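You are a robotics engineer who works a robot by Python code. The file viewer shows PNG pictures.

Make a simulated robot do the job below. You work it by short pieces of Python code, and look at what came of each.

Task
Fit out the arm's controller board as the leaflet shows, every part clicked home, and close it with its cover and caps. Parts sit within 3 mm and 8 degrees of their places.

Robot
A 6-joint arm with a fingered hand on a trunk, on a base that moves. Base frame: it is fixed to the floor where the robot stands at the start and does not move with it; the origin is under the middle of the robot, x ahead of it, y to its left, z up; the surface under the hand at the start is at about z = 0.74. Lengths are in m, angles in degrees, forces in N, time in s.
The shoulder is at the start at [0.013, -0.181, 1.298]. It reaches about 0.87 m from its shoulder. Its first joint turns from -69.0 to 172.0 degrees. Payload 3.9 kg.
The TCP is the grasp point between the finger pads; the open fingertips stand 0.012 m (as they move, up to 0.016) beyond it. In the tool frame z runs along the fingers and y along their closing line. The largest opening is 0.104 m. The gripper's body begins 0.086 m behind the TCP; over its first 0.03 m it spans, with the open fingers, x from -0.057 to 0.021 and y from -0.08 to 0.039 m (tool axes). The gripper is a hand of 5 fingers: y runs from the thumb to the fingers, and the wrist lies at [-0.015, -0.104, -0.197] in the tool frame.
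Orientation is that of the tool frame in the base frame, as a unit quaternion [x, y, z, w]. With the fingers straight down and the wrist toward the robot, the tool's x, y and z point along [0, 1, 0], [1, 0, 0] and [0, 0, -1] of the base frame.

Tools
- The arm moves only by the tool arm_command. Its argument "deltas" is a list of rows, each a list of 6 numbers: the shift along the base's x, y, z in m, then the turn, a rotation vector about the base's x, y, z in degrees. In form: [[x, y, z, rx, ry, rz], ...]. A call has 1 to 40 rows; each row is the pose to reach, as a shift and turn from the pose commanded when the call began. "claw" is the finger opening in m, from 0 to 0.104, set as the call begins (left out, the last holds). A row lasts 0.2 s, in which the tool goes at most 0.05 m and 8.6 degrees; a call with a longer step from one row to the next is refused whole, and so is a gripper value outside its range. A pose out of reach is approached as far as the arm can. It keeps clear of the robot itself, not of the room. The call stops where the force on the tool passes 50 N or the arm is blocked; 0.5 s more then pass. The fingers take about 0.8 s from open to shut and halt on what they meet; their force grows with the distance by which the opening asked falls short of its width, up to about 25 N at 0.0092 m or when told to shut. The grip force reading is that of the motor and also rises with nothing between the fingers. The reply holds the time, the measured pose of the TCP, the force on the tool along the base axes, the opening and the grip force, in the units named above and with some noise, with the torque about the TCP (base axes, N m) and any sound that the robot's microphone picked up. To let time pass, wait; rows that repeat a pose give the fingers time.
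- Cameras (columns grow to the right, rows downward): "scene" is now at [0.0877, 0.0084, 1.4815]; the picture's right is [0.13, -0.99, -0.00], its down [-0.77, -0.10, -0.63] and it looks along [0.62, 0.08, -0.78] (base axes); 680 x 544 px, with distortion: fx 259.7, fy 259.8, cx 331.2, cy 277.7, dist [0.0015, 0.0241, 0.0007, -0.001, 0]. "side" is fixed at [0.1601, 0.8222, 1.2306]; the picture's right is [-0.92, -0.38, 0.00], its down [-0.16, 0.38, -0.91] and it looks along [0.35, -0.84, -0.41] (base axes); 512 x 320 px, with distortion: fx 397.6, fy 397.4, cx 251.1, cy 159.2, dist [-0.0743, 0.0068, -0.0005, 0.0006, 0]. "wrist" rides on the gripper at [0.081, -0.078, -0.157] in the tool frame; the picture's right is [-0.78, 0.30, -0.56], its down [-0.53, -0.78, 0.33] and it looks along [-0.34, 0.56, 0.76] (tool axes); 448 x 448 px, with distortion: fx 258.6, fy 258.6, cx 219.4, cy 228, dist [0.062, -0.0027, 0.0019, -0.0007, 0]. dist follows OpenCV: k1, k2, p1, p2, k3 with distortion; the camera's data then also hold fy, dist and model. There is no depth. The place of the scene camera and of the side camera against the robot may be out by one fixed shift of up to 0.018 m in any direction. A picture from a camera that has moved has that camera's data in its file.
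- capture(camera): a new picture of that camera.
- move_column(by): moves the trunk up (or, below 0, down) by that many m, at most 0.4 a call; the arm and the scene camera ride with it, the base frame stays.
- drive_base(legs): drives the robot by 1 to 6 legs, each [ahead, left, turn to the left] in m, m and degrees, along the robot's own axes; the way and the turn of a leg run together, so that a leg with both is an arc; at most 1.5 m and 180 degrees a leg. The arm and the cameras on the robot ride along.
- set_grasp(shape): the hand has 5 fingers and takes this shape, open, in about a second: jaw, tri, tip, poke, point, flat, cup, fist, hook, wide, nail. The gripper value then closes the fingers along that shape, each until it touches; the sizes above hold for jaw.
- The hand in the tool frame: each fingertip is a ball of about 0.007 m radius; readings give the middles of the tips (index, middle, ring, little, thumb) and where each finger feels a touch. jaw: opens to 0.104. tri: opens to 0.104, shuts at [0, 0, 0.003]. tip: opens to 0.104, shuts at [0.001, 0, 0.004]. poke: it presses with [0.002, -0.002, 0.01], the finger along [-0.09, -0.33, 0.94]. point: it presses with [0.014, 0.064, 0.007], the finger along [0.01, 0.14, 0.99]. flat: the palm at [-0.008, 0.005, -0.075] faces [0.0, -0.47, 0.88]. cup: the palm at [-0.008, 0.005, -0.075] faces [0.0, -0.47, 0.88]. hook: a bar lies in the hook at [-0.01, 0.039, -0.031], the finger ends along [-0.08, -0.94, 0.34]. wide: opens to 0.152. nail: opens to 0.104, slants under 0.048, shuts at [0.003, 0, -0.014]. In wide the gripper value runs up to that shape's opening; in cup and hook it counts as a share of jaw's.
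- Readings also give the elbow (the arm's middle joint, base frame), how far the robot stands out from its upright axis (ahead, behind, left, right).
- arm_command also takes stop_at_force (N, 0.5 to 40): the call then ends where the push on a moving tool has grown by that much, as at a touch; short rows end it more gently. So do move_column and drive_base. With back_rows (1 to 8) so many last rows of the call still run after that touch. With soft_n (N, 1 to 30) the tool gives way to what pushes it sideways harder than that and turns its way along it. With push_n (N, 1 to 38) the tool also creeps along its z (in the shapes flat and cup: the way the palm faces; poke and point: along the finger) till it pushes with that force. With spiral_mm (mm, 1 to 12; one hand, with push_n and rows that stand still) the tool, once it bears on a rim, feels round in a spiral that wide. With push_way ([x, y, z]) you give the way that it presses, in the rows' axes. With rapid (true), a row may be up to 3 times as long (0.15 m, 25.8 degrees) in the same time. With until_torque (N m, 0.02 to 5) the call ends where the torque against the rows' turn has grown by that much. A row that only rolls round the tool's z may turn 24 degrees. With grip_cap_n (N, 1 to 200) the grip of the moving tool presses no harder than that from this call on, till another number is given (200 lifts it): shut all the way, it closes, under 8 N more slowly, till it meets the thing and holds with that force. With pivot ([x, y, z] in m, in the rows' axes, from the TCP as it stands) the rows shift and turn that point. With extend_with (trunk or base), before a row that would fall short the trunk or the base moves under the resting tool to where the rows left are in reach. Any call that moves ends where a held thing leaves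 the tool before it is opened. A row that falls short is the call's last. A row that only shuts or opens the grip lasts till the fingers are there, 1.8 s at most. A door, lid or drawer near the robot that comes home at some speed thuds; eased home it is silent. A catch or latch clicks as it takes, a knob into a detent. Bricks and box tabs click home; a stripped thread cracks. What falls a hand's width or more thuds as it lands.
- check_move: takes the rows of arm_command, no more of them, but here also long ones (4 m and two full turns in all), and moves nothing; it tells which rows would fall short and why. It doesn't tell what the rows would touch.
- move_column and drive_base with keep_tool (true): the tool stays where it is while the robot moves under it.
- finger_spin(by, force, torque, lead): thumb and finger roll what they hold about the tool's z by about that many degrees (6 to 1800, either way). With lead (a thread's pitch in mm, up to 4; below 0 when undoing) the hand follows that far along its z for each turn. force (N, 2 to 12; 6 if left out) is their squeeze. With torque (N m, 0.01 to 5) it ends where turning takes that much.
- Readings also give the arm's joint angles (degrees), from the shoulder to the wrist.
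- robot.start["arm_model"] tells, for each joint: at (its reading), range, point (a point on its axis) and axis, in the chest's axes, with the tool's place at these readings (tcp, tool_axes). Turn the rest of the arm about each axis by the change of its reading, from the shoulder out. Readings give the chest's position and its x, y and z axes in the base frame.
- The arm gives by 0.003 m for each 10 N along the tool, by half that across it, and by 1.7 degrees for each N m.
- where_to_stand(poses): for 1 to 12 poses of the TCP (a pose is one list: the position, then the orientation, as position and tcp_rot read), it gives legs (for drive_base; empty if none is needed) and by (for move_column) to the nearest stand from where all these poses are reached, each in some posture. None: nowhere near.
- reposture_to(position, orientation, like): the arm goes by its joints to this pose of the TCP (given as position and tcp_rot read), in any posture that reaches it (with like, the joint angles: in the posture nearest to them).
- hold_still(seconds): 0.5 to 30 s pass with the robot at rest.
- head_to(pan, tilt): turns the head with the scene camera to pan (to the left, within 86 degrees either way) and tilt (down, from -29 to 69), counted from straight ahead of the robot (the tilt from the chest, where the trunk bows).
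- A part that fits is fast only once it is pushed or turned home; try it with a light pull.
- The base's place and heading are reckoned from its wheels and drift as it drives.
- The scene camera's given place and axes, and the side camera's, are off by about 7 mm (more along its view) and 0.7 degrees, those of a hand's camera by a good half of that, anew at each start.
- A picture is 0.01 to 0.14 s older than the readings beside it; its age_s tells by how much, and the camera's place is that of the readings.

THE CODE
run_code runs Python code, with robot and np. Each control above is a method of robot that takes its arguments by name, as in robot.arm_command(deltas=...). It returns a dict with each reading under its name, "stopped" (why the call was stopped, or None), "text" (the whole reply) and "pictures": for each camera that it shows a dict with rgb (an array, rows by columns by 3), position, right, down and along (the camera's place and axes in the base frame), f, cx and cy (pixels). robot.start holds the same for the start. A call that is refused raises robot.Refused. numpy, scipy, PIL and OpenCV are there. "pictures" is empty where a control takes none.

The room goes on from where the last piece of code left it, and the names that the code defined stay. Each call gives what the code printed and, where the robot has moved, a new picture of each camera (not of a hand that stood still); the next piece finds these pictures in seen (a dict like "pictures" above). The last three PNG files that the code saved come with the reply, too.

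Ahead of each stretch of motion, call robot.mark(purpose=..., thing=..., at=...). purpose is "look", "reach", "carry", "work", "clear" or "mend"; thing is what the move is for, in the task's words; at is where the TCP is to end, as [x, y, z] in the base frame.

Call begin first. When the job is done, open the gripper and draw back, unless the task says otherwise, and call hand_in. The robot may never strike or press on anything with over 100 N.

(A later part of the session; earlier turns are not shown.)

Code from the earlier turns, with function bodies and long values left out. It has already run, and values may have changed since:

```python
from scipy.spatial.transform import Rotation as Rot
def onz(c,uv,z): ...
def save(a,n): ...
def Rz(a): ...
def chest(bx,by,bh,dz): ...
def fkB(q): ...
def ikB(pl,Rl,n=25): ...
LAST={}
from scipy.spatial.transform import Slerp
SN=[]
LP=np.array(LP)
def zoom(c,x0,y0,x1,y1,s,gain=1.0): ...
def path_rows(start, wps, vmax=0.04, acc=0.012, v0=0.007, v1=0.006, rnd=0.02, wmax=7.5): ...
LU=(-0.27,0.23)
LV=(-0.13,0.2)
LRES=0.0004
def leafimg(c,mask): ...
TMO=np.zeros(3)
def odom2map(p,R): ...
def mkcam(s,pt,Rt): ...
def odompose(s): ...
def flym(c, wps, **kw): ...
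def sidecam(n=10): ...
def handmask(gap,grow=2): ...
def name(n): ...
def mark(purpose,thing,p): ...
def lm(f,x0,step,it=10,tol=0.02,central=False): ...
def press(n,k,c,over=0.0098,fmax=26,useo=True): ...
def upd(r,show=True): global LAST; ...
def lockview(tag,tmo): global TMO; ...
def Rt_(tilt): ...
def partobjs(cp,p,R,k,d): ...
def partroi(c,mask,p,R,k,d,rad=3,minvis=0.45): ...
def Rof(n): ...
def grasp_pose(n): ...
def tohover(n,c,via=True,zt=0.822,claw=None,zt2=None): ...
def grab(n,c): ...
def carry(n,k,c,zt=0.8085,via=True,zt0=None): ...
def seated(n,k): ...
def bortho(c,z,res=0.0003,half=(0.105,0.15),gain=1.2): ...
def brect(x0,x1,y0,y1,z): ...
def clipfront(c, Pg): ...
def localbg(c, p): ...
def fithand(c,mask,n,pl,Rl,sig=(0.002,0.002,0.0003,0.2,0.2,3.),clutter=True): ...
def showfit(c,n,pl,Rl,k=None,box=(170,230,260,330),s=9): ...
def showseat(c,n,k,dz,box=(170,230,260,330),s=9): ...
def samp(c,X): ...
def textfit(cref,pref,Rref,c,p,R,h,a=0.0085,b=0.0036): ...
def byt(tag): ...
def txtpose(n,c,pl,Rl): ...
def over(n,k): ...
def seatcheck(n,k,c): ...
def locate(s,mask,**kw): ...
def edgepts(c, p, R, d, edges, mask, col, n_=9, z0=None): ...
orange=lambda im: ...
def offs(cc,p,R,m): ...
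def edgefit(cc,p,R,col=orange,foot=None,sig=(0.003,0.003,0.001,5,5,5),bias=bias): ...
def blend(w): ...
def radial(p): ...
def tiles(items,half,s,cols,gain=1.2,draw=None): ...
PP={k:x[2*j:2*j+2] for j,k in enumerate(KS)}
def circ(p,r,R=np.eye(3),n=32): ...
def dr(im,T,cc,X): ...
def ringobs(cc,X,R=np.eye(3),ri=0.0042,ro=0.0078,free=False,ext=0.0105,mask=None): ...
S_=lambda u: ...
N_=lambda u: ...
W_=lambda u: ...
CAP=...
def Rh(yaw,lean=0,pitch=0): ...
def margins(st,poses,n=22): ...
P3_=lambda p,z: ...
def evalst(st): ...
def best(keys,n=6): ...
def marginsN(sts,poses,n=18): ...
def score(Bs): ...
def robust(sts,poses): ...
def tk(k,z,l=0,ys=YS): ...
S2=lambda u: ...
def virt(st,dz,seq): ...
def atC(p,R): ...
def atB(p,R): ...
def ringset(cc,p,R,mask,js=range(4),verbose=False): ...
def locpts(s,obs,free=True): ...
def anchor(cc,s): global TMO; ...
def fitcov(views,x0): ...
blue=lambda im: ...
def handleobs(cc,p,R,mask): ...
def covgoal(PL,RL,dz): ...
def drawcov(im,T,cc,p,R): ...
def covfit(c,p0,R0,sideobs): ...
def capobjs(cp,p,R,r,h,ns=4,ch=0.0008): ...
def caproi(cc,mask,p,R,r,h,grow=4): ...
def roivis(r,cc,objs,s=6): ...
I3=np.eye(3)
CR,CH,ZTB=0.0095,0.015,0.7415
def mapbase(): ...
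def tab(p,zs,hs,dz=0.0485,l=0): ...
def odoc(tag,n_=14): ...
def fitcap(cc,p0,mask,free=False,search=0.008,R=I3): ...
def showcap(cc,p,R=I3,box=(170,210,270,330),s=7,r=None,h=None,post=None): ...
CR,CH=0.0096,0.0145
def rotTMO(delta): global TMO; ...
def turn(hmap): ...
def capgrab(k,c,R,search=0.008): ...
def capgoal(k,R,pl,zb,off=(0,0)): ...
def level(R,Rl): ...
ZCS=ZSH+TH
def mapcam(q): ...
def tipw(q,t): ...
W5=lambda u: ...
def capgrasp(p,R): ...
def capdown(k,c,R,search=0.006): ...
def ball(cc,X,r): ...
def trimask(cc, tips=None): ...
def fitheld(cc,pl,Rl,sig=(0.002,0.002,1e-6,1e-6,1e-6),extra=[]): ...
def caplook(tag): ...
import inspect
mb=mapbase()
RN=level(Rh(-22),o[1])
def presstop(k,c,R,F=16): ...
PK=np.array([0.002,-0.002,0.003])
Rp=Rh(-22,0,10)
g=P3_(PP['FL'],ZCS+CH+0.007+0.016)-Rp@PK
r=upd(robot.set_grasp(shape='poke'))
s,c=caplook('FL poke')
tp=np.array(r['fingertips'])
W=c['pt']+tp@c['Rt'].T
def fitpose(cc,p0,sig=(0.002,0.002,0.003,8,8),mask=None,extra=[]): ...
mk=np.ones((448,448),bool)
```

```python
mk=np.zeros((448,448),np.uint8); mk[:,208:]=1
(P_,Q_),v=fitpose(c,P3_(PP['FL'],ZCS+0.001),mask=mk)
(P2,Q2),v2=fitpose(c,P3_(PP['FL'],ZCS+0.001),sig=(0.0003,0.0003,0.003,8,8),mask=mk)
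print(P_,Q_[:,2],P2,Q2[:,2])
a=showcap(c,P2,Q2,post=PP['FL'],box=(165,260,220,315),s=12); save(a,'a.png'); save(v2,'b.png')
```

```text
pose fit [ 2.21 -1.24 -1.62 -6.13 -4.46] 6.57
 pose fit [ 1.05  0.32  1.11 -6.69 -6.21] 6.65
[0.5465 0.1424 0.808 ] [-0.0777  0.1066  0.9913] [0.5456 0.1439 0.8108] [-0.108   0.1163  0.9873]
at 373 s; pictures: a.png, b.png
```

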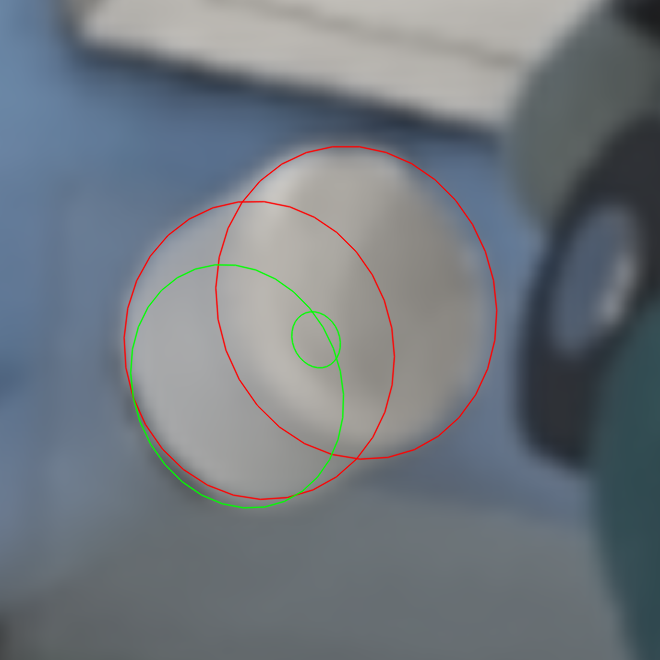

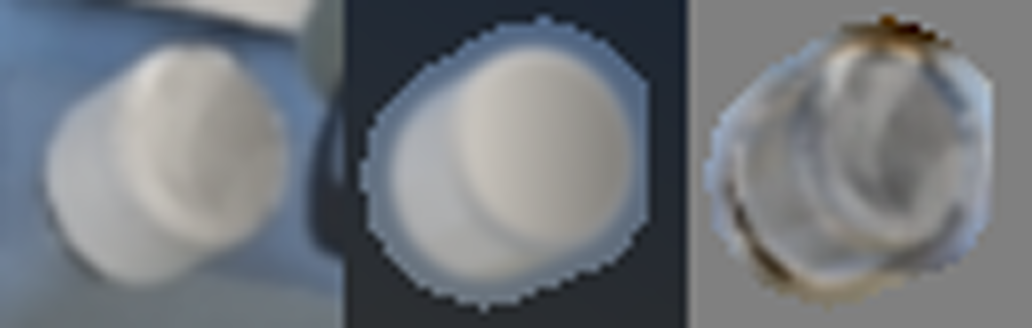

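```python
sh=np.array([-0.0023,0.0022,0]); g=c['pt']+sh+[0,0,-0.028]; mark('work','cap',c['pt']+sh+[0,0,-0.0145])
r=flym(c,[(c['pt']+sh+[0,0,-0.007],Rp),(g,Rp)],pk=dict(v0=0.004,acc=0.001,v1=0.002,vmax=0.0035,rnd=0.002),stop_at_force=18)
s,c=caplook('FL poked'); print(r['fingertips'][0])
tp=np.array(r['fingertips']); W=c['pt']+tp@c['Rt'].T; print(np.round((W-P3_(PP['FL'],ZCS+CH))*1000,1)[0])
save(showcap(c,P3_(PP['FL'],ZCS),I3,post=PP['FL'],box=(150,200,280,340),s=6),'a.png')
```

```text
t 375.5 [0.5437, 0.1479, 0.8314] F [1.2, -0.3, 1.9] gap 0.0 0.0 touch: [[0.0045, 0.0039, 0.011], -, -, -, -] heard: snap stopped in row 9: the force on the tool changed by as much as was asked; the commanded pose now lies on the row's line, as far along as the tool got
 loc FL poked tcp [0.5419 0.1437 0.8313] rot [ -2.51 -10.36 -15.92] corr [ 0.8 -0.5 -0.3] [-0.12  0.16 -0.04] nL 33 eL 0.05 nS 0 eS None
[0.0024, -0.0003, 0.0022]
[-0.8  1.5  6. ]
at 376 s; pictures: scene, wrist, side, a.png
```

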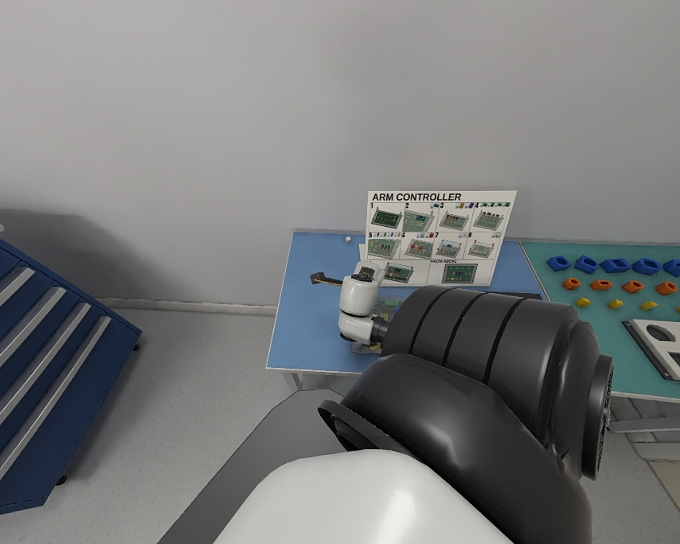

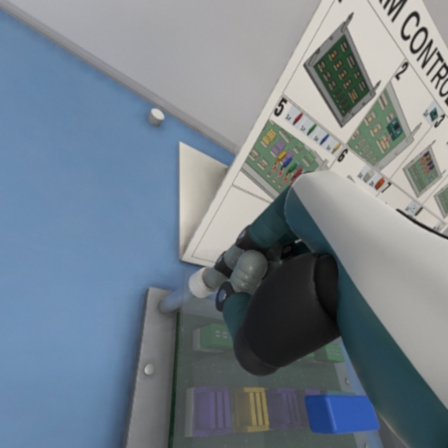

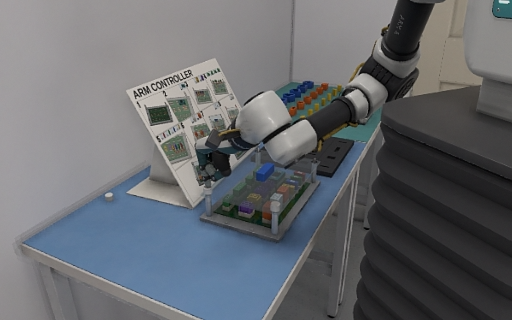

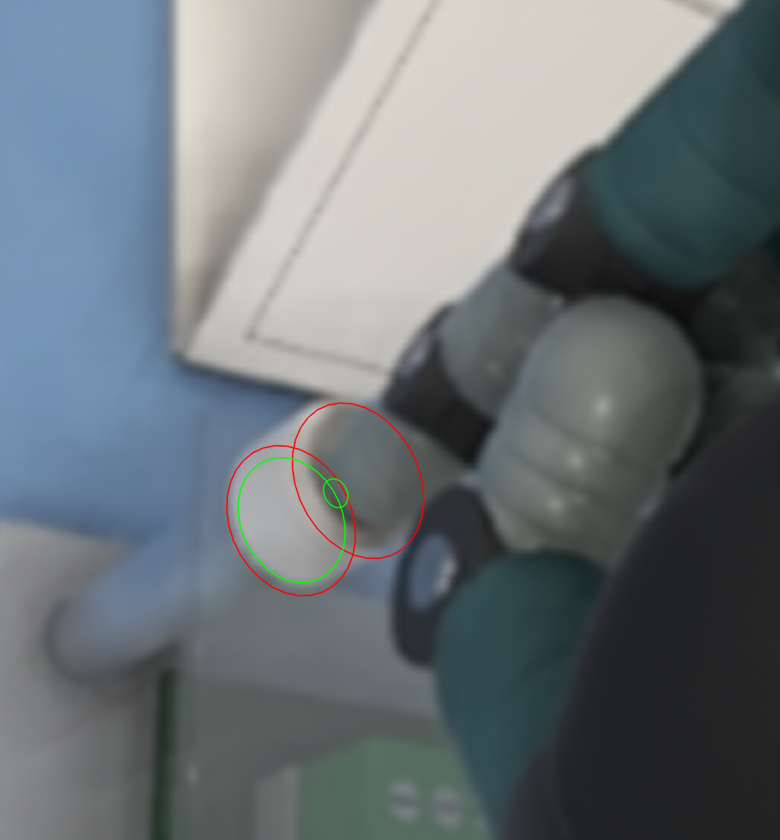

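```python
anchor(c,s)
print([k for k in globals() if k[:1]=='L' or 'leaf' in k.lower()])
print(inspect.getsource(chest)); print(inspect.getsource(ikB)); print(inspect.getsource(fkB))
print([ (k,np.round(v['pt'],3)) for k,v in SN.items() if 'pt' in v][-10:] if isinstance(SN,dict) else (len(SN),[x['tag'] for x in SN[-25:]]))
```

```text
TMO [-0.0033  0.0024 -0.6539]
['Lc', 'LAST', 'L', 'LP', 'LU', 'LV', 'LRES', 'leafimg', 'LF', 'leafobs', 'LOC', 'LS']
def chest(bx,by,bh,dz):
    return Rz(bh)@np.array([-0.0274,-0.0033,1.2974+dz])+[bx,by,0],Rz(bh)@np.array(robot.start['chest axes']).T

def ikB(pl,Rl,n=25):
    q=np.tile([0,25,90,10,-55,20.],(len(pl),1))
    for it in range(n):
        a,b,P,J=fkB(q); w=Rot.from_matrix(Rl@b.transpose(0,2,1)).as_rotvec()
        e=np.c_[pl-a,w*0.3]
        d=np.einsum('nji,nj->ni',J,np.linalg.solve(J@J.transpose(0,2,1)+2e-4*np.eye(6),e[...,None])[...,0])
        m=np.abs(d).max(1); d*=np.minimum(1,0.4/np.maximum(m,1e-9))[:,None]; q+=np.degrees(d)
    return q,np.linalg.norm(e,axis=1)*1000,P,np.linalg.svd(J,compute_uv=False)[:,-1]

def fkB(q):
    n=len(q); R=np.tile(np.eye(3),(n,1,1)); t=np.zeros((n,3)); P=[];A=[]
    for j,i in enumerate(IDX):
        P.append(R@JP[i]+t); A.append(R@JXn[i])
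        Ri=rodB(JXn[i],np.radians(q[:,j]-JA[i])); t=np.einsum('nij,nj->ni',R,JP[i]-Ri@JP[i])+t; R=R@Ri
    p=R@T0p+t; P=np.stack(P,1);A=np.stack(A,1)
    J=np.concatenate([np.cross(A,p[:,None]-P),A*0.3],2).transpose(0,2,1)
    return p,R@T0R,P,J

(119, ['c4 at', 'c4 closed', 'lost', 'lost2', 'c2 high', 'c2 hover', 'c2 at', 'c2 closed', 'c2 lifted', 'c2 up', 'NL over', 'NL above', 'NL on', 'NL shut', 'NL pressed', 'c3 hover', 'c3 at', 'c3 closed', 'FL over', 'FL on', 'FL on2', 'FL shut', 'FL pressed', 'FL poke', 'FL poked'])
at 376 s; pictures: none, as the robot has not moved
```

```python
print(LP,LU,LV,LRES,leafimg.shape if hasattr(leafimg,'shape') else leafimg)
cA=c
# leaflet corners from the wrist pictures
print('plate corners',[np.round(onz(cA,np.array(uv,float),ZTB+0.002),3) for uv in ([179,142],[180,260])])
im,T=zoom(cA,140,90,330,290,5,1.1); save(im,'a.png')
sc=sidecam(); im,T=zoom(sc,90,40,290,240,5,1.1); save(im,'b.png')
```

```text
[[ 0.5772  0.1172  0.7698]
 [ 0.5795 -0.139   0.7777]
 [ 0.6096 -0.1406  0.8241]
 [ 0.6826 -0.1702  0.957 ]
 [ 0.6182 -0.233   0.8155]
 [ 0.6617 -0.278   0.9055]
 [ 0.5888 -0.0199  0.7681]] (-0.27, 0.23) (-0.13, 0.2) 0.0004 <function leafimg at 0x7fa7d5f46c00>
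plate corners [array([0.787, 0.114, 0.744]), array([0.598, 0.121, 0.744])]
at 376 s; pictures: a.png, b.png
```

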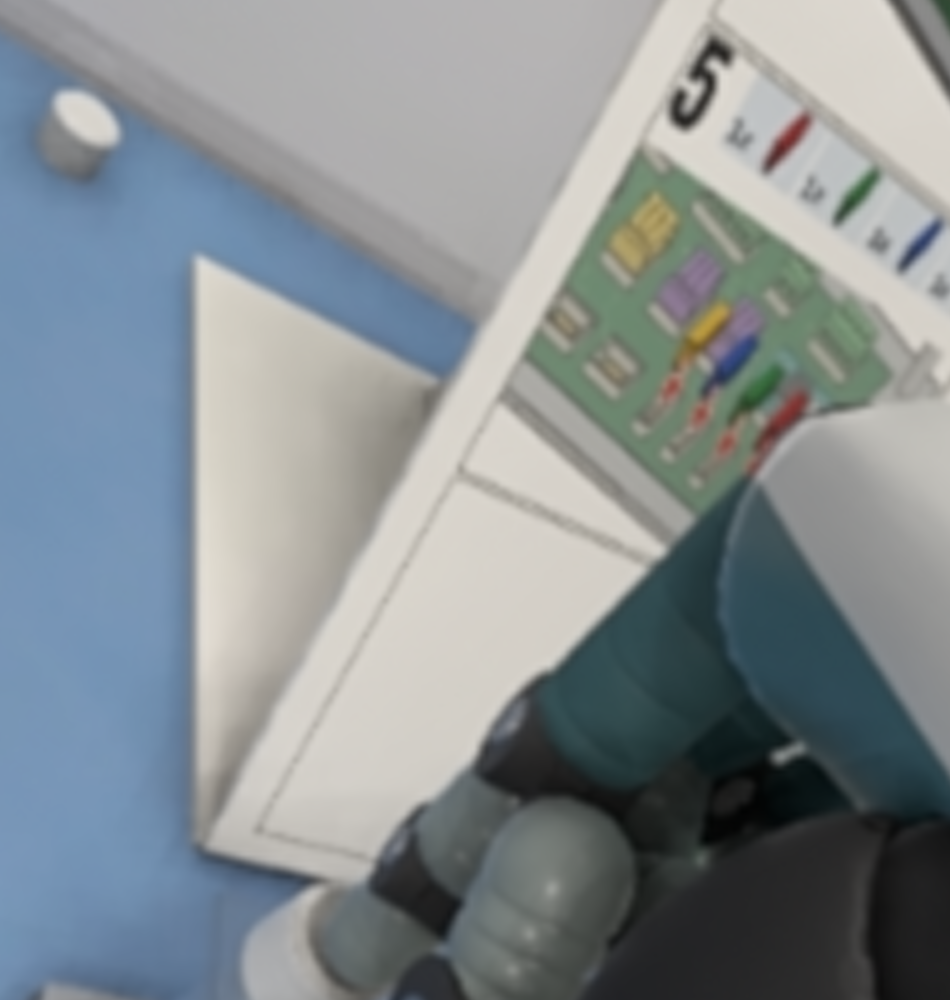

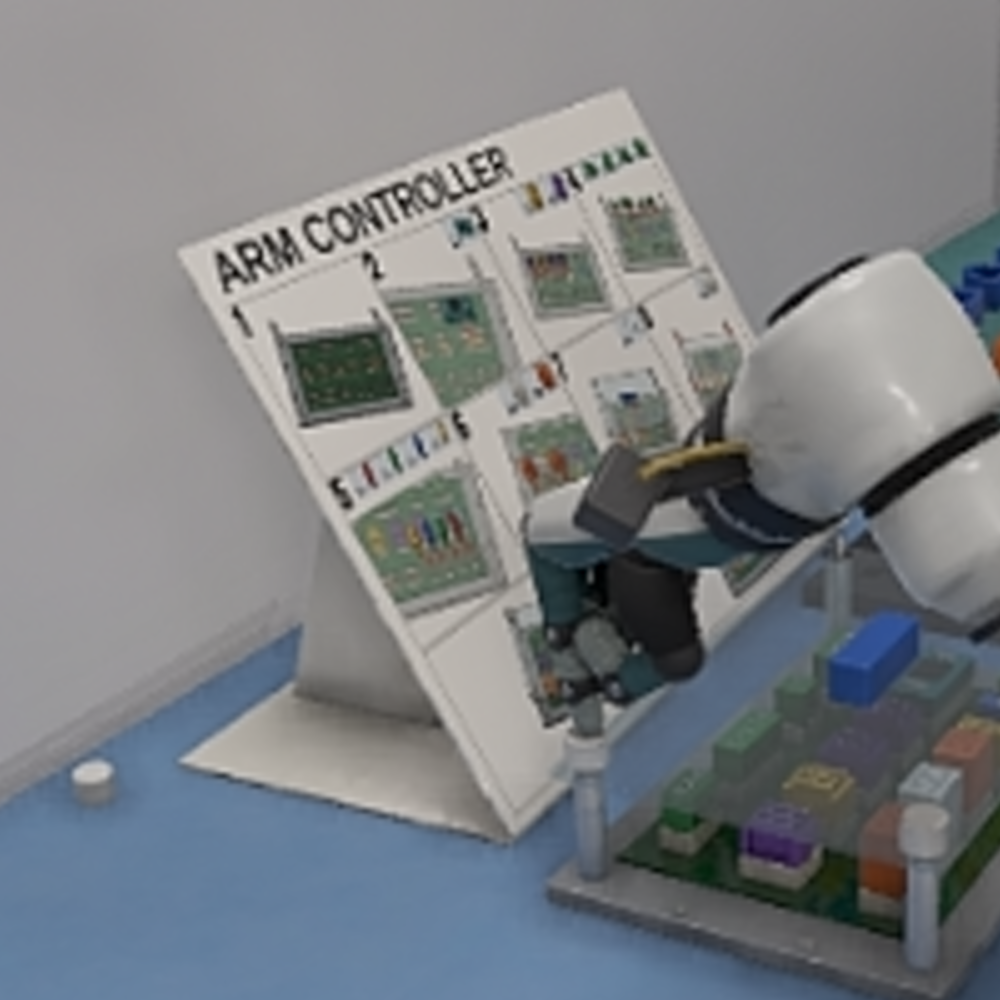

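```python
print('prop foot',onz(sc,np.array([149.,179.]),0.744), onz(sc,np.array([178.,185.]),0.744))
# wall foot / table back edge in the wrist picture
for uv in ([140,93.5],[180,120],[235,155.5]): print('table back edge',np.round(onz(cA,np.array(uv,float),ZTB),3))
a0=np.array([0.598,0.121,0.744]); a1=np.array([0.752,0.116,1.012]); ey=np.array([-0.035,-1,0])
LEAF=np.array([a0+(a1-a0)*u+ey*v for u in np.linspace(0,1,40) for v in np.arange(0,0.42,0.008)])
def boxpts(lo,hi,n=7): 
    g=np.stack(np.meshgrid(*[np.linspace(a,b,n) for a,b in zip(lo,hi)]),-1).reshape(-1,3); return g
HB=np.vstack([boxpts([-0.058,-0.06,-0.10],[0.024,0.05,-0.035]),boxpts([-0.057,-0.08,-0.129],[0.021,0.039,-0.086]),boxpts([-0.018,-0.036,-0.035],[0.018,0.04,0.011],4)])
from scipy.spatial import cKDTree
KL=cKDTree(LEAF)
def clear(p,R,dz,h=47.5):
    m,q,bb,sv=margins((mb[0],mb[1],h,dz),[(p,R)],40); cp,cR=chest(mb[0],mb[1],h,dz); P=cp+fkB(q)[2][0]@cR.T
    H=p+HB@R.T; W=p+R@[-0.015,-0.104,-0.197]
    seg=lambda a,b:a+(b-a)*np.linspace(0,1,20)[:,None]
    fa=seg(P[2],W); hw=seg(W,p+R@[-0.015,-0.02,-0.10])
    return dict(m=round(m[0]),hand_leaf=round(KL.query(H)[0].min()*1000),hand_xmax=round(H[:,0].max(),3),fore=round(KL.query(fa)[0].min()*1000),hw=round(KL.query(hw)[0].min()*1000),q=np.round(q[0]))
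for yaw,lean,pit in [(-50,-8,0),(-50,0,0),(-45,-5,0),(-40,-5,0),(-40,0,0),(-35,0,0),(-30,0,0),(-30,-8,0),(-20,0,0),(-35,0,8),(-30,0,8),(-25,5,8)]:
    R=Rh(yaw,lean,pit); print(yaw,lean,pit,clear(capgrasp(P3_(CAP['c1'],ZTB),R),R,-0.0515))
```

```text
prop foot [0.7753 0.0307 0.744 ] [0.6862 0.0327 0.744 ]
table back edge [0.853 0.174 0.742]
table back edge [0.843 0.109 0.742]
table back edge [ 0.826 -0.003  0.742]
-50 -8 0 {'m': 24, 'hand_leaf': 46, 'hand_xmax': np.float64(0.853), 'fore': 89, 'hw': 74, 'q': array([ 31.,  33.,  36.,  -9., -59.,  89.])}
-50 0 0 {'m': -5, 'hand_leaf': 59, 'hand_xmax': np.float64(0.857), 'fore': 106, 'hw': 93, 'q': array([ 49.,  31.,   7., -20., -52.,  87.])}
-45 -5 0 {'m': 23, 'hand_leaf': 46, 'hand_xmax': np.float64(0.857), 'fore': 87, 'hw': 75, 'q': array([ 32.,  33.,  35.,  -8., -58.,  82.])}
-40 -5 0 {'m': 27, 'hand_leaf': 41, 'hand_xmax': np.float64(0.858), 'fore': 79, 'hw': 68, 'q': array([ 29.,  34.,  39.,  -5., -57.,  78.])}
-40 0 0 {'m': 18, 'hand_leaf': 50, 'hand_xmax': np.float64(0.861), 'fore': 91, 'hw': 81, 'q': array([ 36.,  32.,  30., -10., -57.,  75.])}
-35 0 0 {'m': 23, 'hand_leaf': 43, 'hand_xmax': np.float64(0.862), 'fore': 84, 'hw': 74, 'q': array([ 32.,  33.,  35.,  -7., -56.,  70.])}
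-30 0 0 {'m': 27, 'hand_leaf': 37, 'hand_xmax': np.float64(0.862), 'fore': 75, 'hw': 67, 'q': array([ 30.,  34.,  39.,  -4., -55.,  66.])}
-30 -8 0 {'m': 36, 'hand_leaf': 25, 'hand_xmax': np.float64(0.859), 'fore': 54, 'hw': 45, 'q': array([ 22.,  37.,  48.,   3., -52.,  70.])}
-20 0 0 {'m': 32, 'hand_leaf': 30, 'hand_xmax': np.float64(0.862), 'fore': 59, 'hw': 53, 'q': array([ 25.,  36.,  44.,   3., -51.,  56.])}
-35 0 8 {'m': 27, 'hand_leaf': 46, 'hand_xmax': np.float64(0.857), 'fore': 100, 'hw': 81, 'q': array([ 27.,  32.,  39., -17., -55.,  79.])}
-30 0 8 {'m': 31, 'hand_leaf': 39, 'hand_xmax': np.float64(0.857), 'fore': 90, 'hw': 73, 'q': array([ 24.,  33.,  43., -14., -53.,  75.])}
-25 5 8 {'m': 30, 'hand_leaf': 40, 'hand_xmax': np.float64(0.859), 'fore': 94, 'hw': 78, 'q': array([ 26.,  32.,  42., -15., -52.,  68.])}
at 376 s; pictures: none, as the robot has not moved
```

```python
def getcam(tag):
    s_=[x for x in SN if x['tag']==tag][-1]; return mkcam(s_,*odom2map(*odompose(s_)))
cB=getcam('c3 hover'); cC=getcam('c3 closed'); cD=getcam('c2 hover')
im,T=zoom(cB,0,140,280,330,4,1.1); save(im,'a.png')
im,T=zoom(cD,100,130,330,330,5,1.1); save(im,'b.png')
im,T=zoom(sc,0,150,170,300,6,1.1); save(im,'c.png')
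```

```text
at 376 s; pictures: a.png, b.png, c.png
```

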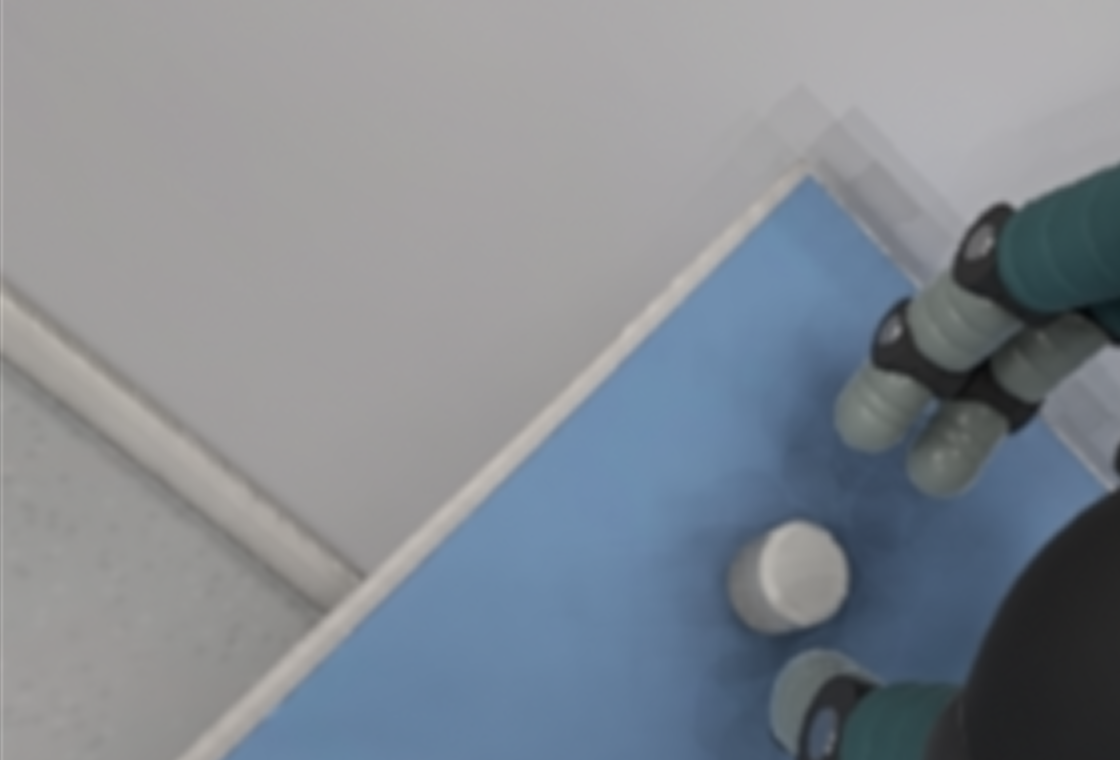

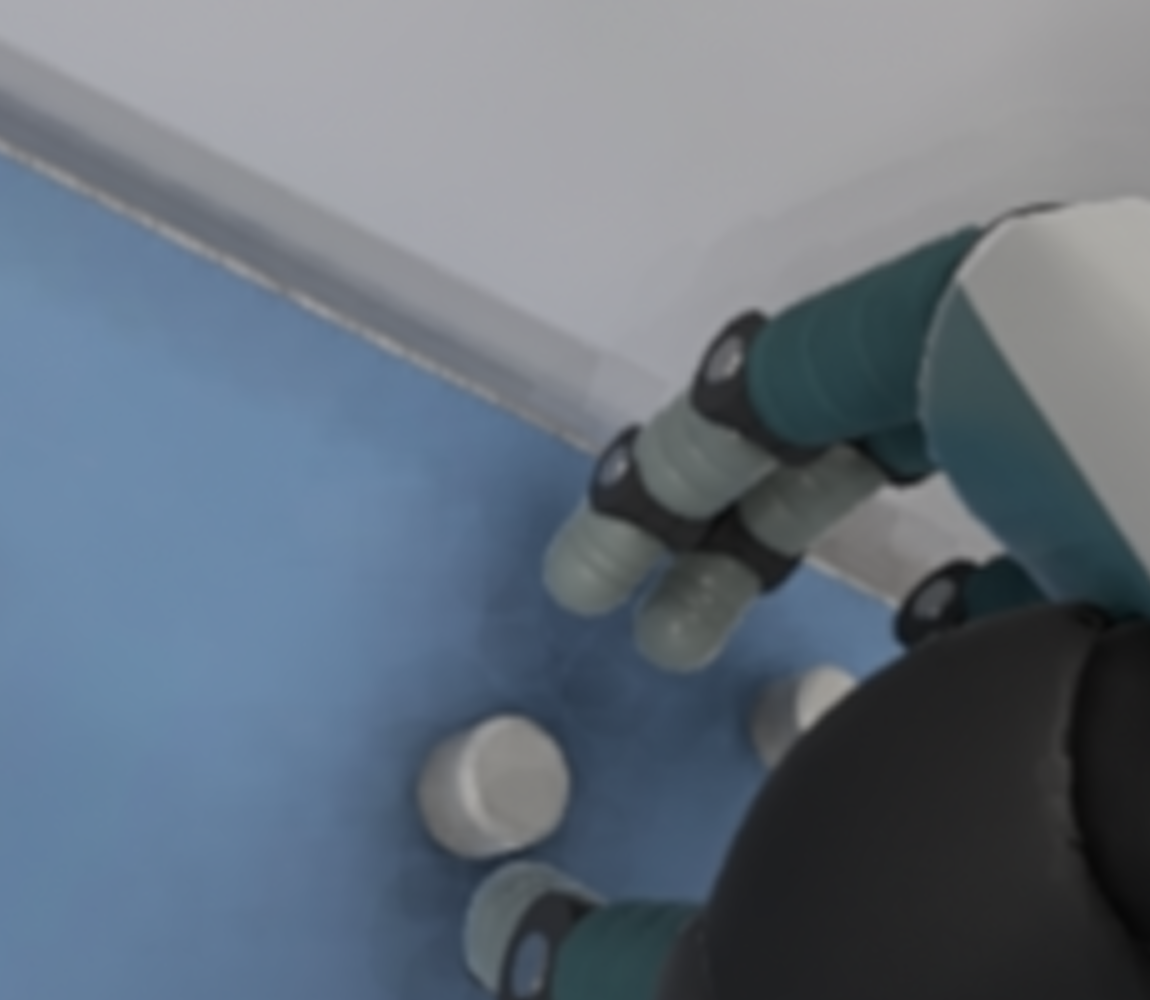

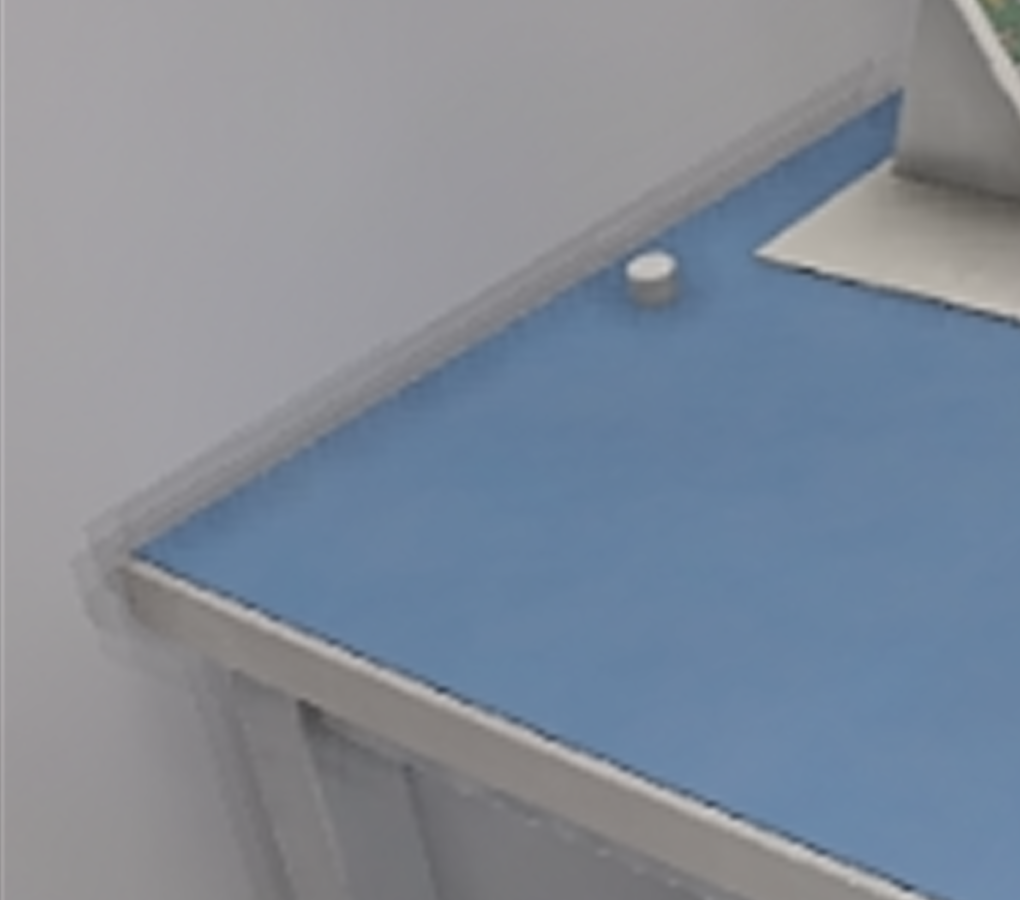

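```python
for uv in ([0,228.3],[82,292.6]): print('skirting foot',np.round(onz(cB,np.array(uv,float),0.),3))
for uv in ([0,210.5],[90,283.5]): print('skirting top',[np.round(onz(cB,np.array(uv,float),z)[:2],3) for z in (0.06,0.08,0.10)])
for uv in ([99.5,160.5],[217.5,220.5],[278.5,251.5]): print('mat back edge',np.round(onz(cD,np.array(uv,float),ZTB),3))
print(onz(cB,np.array([202,183.5]),ZTB))
s_=robot.capture(camera='scene'); print(type(s_))
scn=mapcam(seen['scene']) if 'scene' in seen else None
for uv in ([110,309],[200,314],[270,318]): print('scene skirting foot',np.round(onz(scn,np.array(uv,float),0.),3))
im,T=zoom(scn,90,280,300,340,5,1.1); save(im,'a.png')
```

```text
skirting foot [0.902 0.646 0.   ]
skirting foot [0.874 0.361 0.   ]
skirting top [array([0.925, 0.664]), array([0.92 , 0.657]), array([0.915, 0.651])]
skirting top [array([0.894, 0.362]), array([0.89 , 0.363]), array([0.885, 0.363])]
mat back edge [0.861 0.312 0.742]
mat back edge [0.85  0.203 0.742]
mat back edge [0.842 0.123 0.742]
[0.8666 0.3616 0.7415]
<class 'dict'>
scene skirting foot [0.965 1.604 0.   ]
scene skirting foot [0.906 1.042 0.   ]
scene skirting foot [0.862 0.603 0.   ]
at 376 s; pictures: a.png
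```

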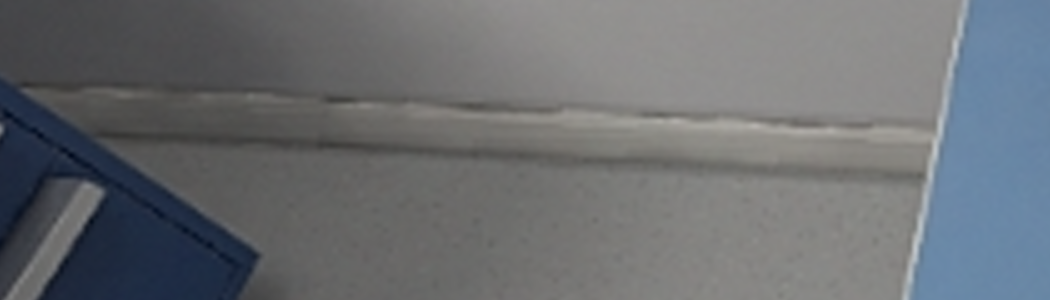

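```python
R1=Rh(-48,-7); g1=capgrasp(P3_(CAP['c1'],ZTB),R1); RS=Rh(-35,-3); S1=np.array([0.70,0.25,0.845])
print(clear(S1,RS,-0.0065)); print(clear(S1-[0,0,0.05],RS,-0.0565))
for t in np.linspace(0,1,6):
    p=(S1-[0,0,0.05])*(1-t)+(g1+[0,0,0.02])*t; R=Slerp([0,1],Rot.from_matrix([RS,R1]))(t).as_matrix(); print(round(t,1),clear(p,R,-0.0565))
print(clear(g1,R1,-0.0565))
print('out of FL'); W1=[(c['pt']+[0,0,0.022],Rp),(np.array([0.60,0.215,0.862]),Rh(-27,0,4)),(S1,RS)]
Q=Rz(-TMO[2]); rows=path_rows((Q@c['pt'],Q@c['Rt']),[(Q@p,Q@R) for p,R in W1]); print(len(rows), robot.check_move(deltas=rows)['text'])
for rw in rows: print(clear(c['pt']+Q.T@rw[:3],Q.T@Rot.from_rotvec(np.radians(rw[3:])).as_matrix()@Q@c['Rt'],-0.0065))
```

```text
{'m': 31, 'hand_leaf': 53, 'hand_xmax': np.float64(0.754), 'fore': 226, 'hw': 132, 'q': array([ 13.,  27.,  81., -10., -84.,  80.])}
{'m': 31, 'hand_leaf': 55, 'hand_xmax': np.float64(0.754), 'fore': 210, 'hw': 127, 'q': array([ 13.,  27.,  81., -10., -84.,  80.])}
0.0 {'m': 31, 'hand_leaf': 55, 'hand_xmax': np.float64(0.754), 'fore': 210, 'hw': 127, 'q': array([ 13.,  27.,  81., -10., -84.,  80.])}
0.2 {'m': 34, 'hand_leaf': 40, 'hand_xmax': np.float64(0.774), 'fore': 184, 'hw': 108, 'q': array([ 15.,  29.,  76.,  -8., -81.,  82.])}
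0.4 {'m': 37, 'hand_leaf': 35, 'hand_xmax': np.float64(0.794), 'fore': 159, 'hw': 93, 'q': array([ 16.,  31.,  70.,  -6., -78.,  83.])}
0.6 {'m': 41, 'hand_leaf': 33, 'hand_xmax': np.float64(0.815), 'fore': 135, 'hw': 84, 'q': array([ 19.,  33.,  64.,  -5., -74.,  84.])}
0.8 {'m': 44, 'hand_leaf': 34, 'hand_xmax': np.float64(0.835), 'fore': 111, 'hw': 76, 'q': array([ 23.,  34.,  56.,  -5., -70.,  85.])}
1.0 {'m': 33, 'hand_leaf': 39, 'hand_xmax': np.float64(0.855), 'fore': 89, 'hw': 69, 'q': array([ 28.,  35.,  45.,  -6., -65.,  85.])}
{'m': 26, 'hand_leaf': 46, 'hand_xmax': np.float64(0.855), 'fore': 87, 'hw': 74, 'q': array([ 30.,  33.,  38.,  -8., -60.,  86.])}
out of FL
9 every row is in reach
fingertips at the last pose, as now bent (base frame): [[0.7, 0.256, 0.842], [0.69, 0.247, 0.891], [0.678, 0.235, 0.898], [0.669, 0.226, 0.905], [0.699, 0.259, 0.886]]
{'m': 27, 'hand_leaf': 60, 'hand_xmax': np.float64(0.591), 'fore': 305, 'hw': 180, 'q': array([-33.,  36., 117., -19., -79.,  95.])}
{'m': 25, 'hand_leaf': 65, 'hand_xmax': np.float64(0.595), 'fore': 309, 'hw': 184, 'q': array([-33.,  38., 119., -16., -82.,  95.])}
{'m': 27, 'hand_leaf': 60, 'hand_xmax': np.float64(0.615), 'fore': 298, 'hw': 173, 'q': array([-24.,  35., 117., -13., -86.,  89.])}
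{'m': 26, 'hand_leaf': 60, 'hand_xmax': np.float64(0.64), 'fore': 287, 'hw': 165, 'q': array([-14.,  31., 111., -12., -89.,  83.])}
{'m': 25, 'hand_leaf': 54, 'hand_xmax': np.float64(0.671), 'fore': 271, 'hw': 154, 'q': array([ -5.,  29., 104., -11., -90.,  80.])}
{'m': 27, 'hand_leaf': 42, 'hand_xmax': np.float64(0.706), 'fore': 249, 'hw': 139, 'q': array([  3.,  28.,  95., -10., -88.,  80.])}
{'m': 29, 'hand_leaf': 47, 'hand_xmax': np.float64(0.733), 'fore': 235, 'hw': 133, 'q': array([  8.,  27.,  87., -10., -86.,  80.])}
{'m': 30, 'hand_leaf': 51, 'hand_xmax': np.float64(0.748), 'fore': 228, 'hw': 132, 'q': array([ 12.,  27.,  82., -10., -85.,  80.])}
{'m': 31, 'hand_leaf': 53, 'hand_xmax': np.float64(0.754), 'fore': 226, 'hw': 132, 'q': array([ 13.,  27.,  81., -10., -84.,  80.])}
at 376 s; pictures: scene, wrist, side
```

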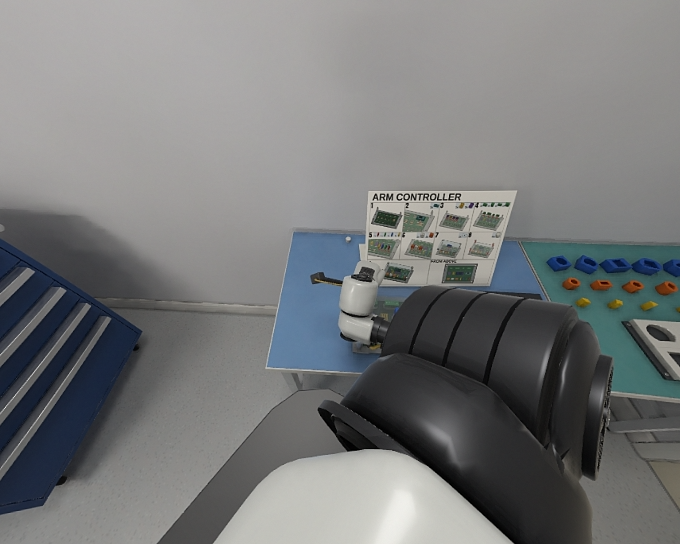

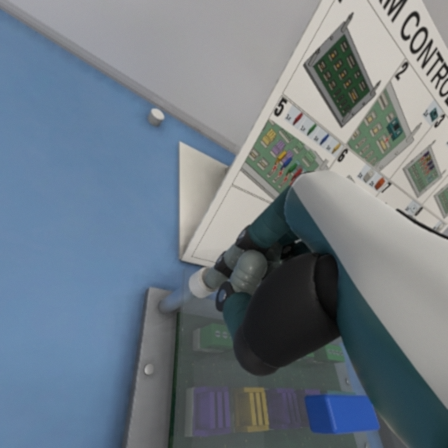

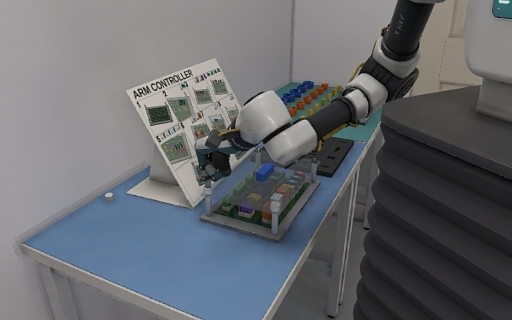

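```python
S1=np.array([0.70,0.26,0.845]); mark('reach','cap',g1)
W1=[(c['pt']+[0,0,0.022],Rp),(np.array([0.60,0.22,0.862]),Rh(-27,0,4)),(S1,RS)]
r=flym(c,W1)
r=upd(robot.set_grasp(shape='tri'))
r=upd(robot.move_column(by=-0.05)); print(r['chest position'],r['trunk travel left (down, up)'])
c=odoc('c1 side'); print(c['pt'])
x,e,v=fitcap(c,P3_(CAP['c1'],ZTB),handmask(LAST['finger_gap']),search=0.006); print(x,e)
save(showcap(c,P3_(x,ZTB),box=(150,100,330,280),s=4),'a.png')
```

```text
t 378.4 [0.6994, 0.2649, 0.8441] F [0.4, 0.5, 0.2] gap 0.0 0.1
t 379.3 [0.6995, 0.2649, 0.8442] F [0.0, 0.3, 0.8] gap 0.0967 0.1
t 380.5 [0.6992, 0.2637, 0.795] F [-0.3, 0.1, 0.5] gap 0.0975 0.1
[0.0155, 0.2511, 1.2402] [-0.344, 0.113]
[0.6986 0.2583 0.7953]
[0.8084 0.1524 0.0096 0.0145] 5.518446
at 381 s; pictures: scene, wrist, side, a.png
```

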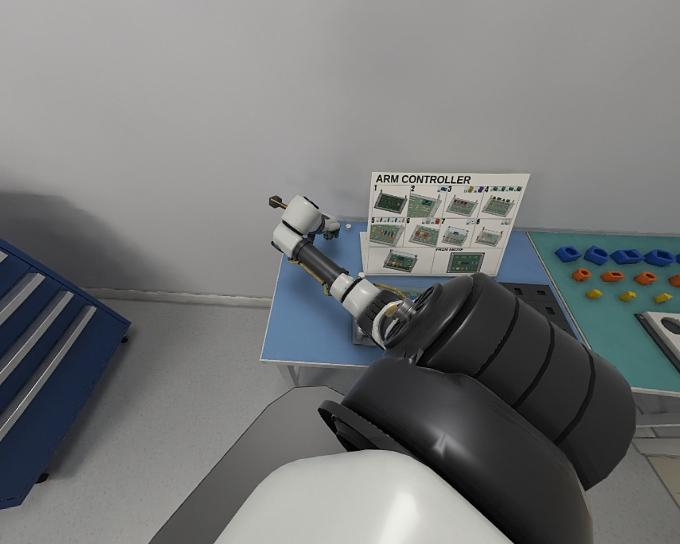

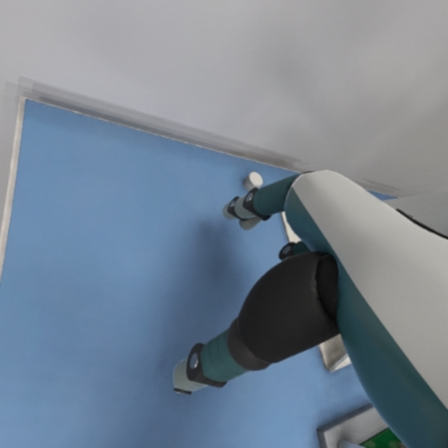

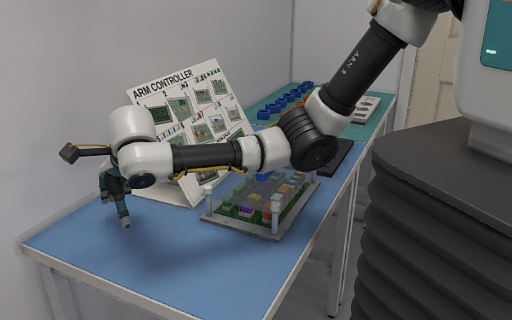

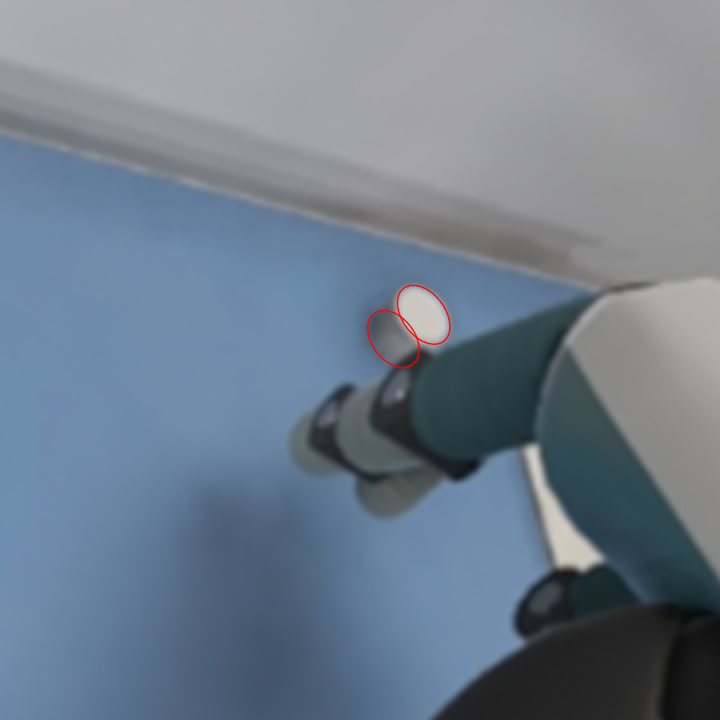

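```python
g1=capgrasp(P3_(x,ZTB),R1); print(g1); mark('reach','cap',g1)
r=flym(c,[(g1+[0,0,0.021],R1)],claw=0.034,pk=dict(v0=0.006,acc=0.007,v1=0.004,vmax=0.03))
c=odoc('c1 hover'); print(c['pt'],r['joint angles'])
x,e,v=fitcap(c,P3_(CAP['c1'],ZTB),handmask(LAST['finger_gap']),search=0.006); print(x,e)
save(showcap(c,P3_(x,ZTB),box=(150,200,290,340),s=5),'a.png')
```

```text
[0.8076 0.1524 0.7559]
t 383.1 [0.8103, 0.16, 0.7762] F [-0.2, 0.1, -0.2] gap 0.0346 0.1
[0.8079 0.1535 0.776 ] [25.5, 35.8, 0.0, 51.8, -4.0, -68.0, 86.8]
[0.807  0.1528 0.0096 0.0145] 6.2742963
at 383 s; pictures: scene, wrist, side, a.png
```

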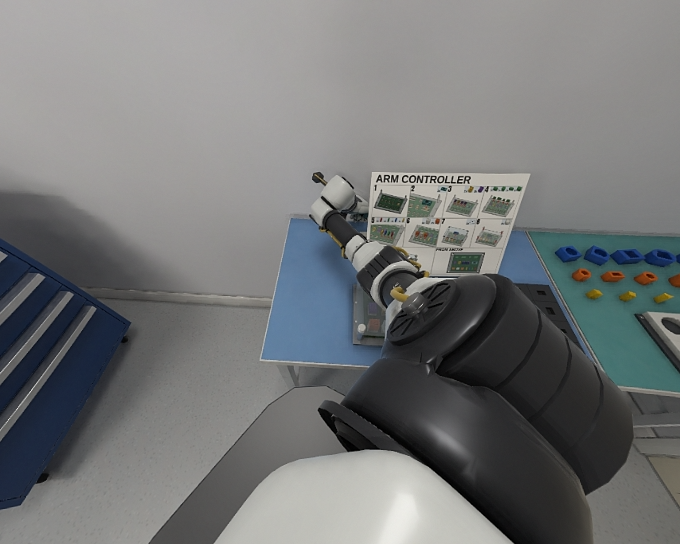

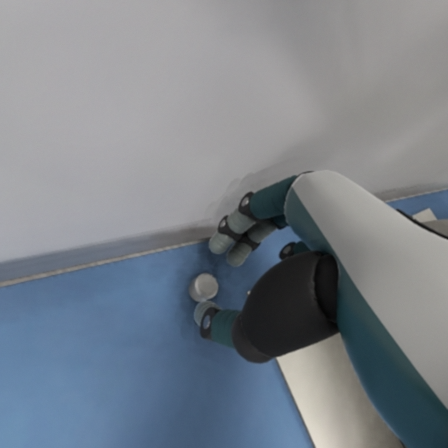

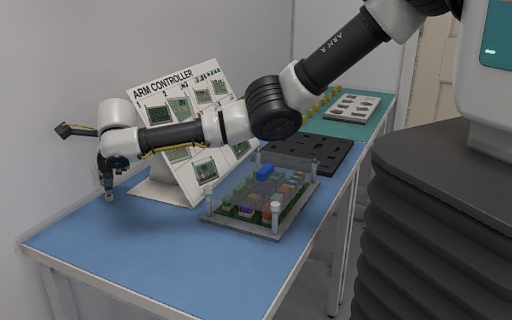

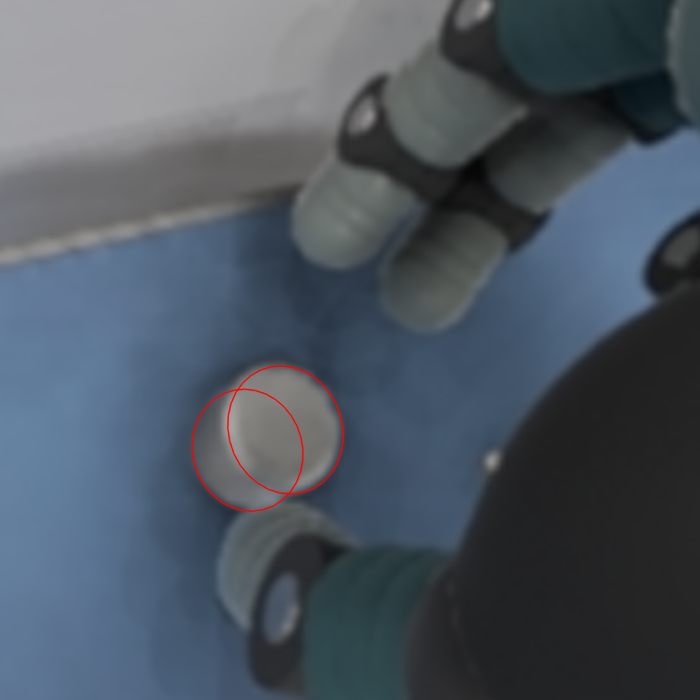

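```python
GHC=0.014
c1_,x1=capdown('c1',c,R1)
r=upd(robot.arm_command(deltas=[[0.]*6],claw=0.0,grip_cap_n=8)); print(r['fingertips'])
c=odoc('c1 closed'); pl=c['Rt'].T@(P3_(x1,ZTB)-c['pt'])+[0,-0.001,0]; Rl=c['Rt'].T
o=fitheld(c,pl,Rl); print(o[0]*1000,o[2])
save(showcap(c,c['pt']+c['Rt']@o[0],c['Rt']@o[1]),'a.png')
```

```text
cap at [0.807  0.1528] vs map [-0.4 -0.4] 6.3
t 384.6 [0.8081, 0.1588, 0.7538] F [-0.8, -0.3, -0.5] gap 0.0346 0.1
 cap between tips [ 0.5 -0.1  2.8] 8.2 [[0.0091, 0.0238, 0.0037], [-0.0093, 0.024, 0.0039], [-0.025, -0.0079, -0.0554], [-0.0374, -0.0085, -0.0609], [0.0, -0.0252, 0.0033]]
t 386.2 [0.808, 0.1589, 0.7537] F [0.8, 0.0, 0.3] gap 0.0129 6.0 mean force: [0.08, -0.13, 0.11] touch: [[0.0058, 0.0084, 0.0039], [-0.0049, 0.0056, 0.0052], -, -, [0.0018, -0.01, 0.0028]]
[[0.0092, 0.0128, 0.0038], [-0.0081, 0.0108, 0.004], [-0.0249, -0.0073, -0.058], [-0.0357, -0.007, -0.0643], [0.001, -0.0166, 0.0036]]
 held fit [ 0.14 -0.26] 6.41
[-0.8124 -0.6349 13.1106] 6.406151987156639
at 386 s; pictures: scene, wrist, side, a.png
```

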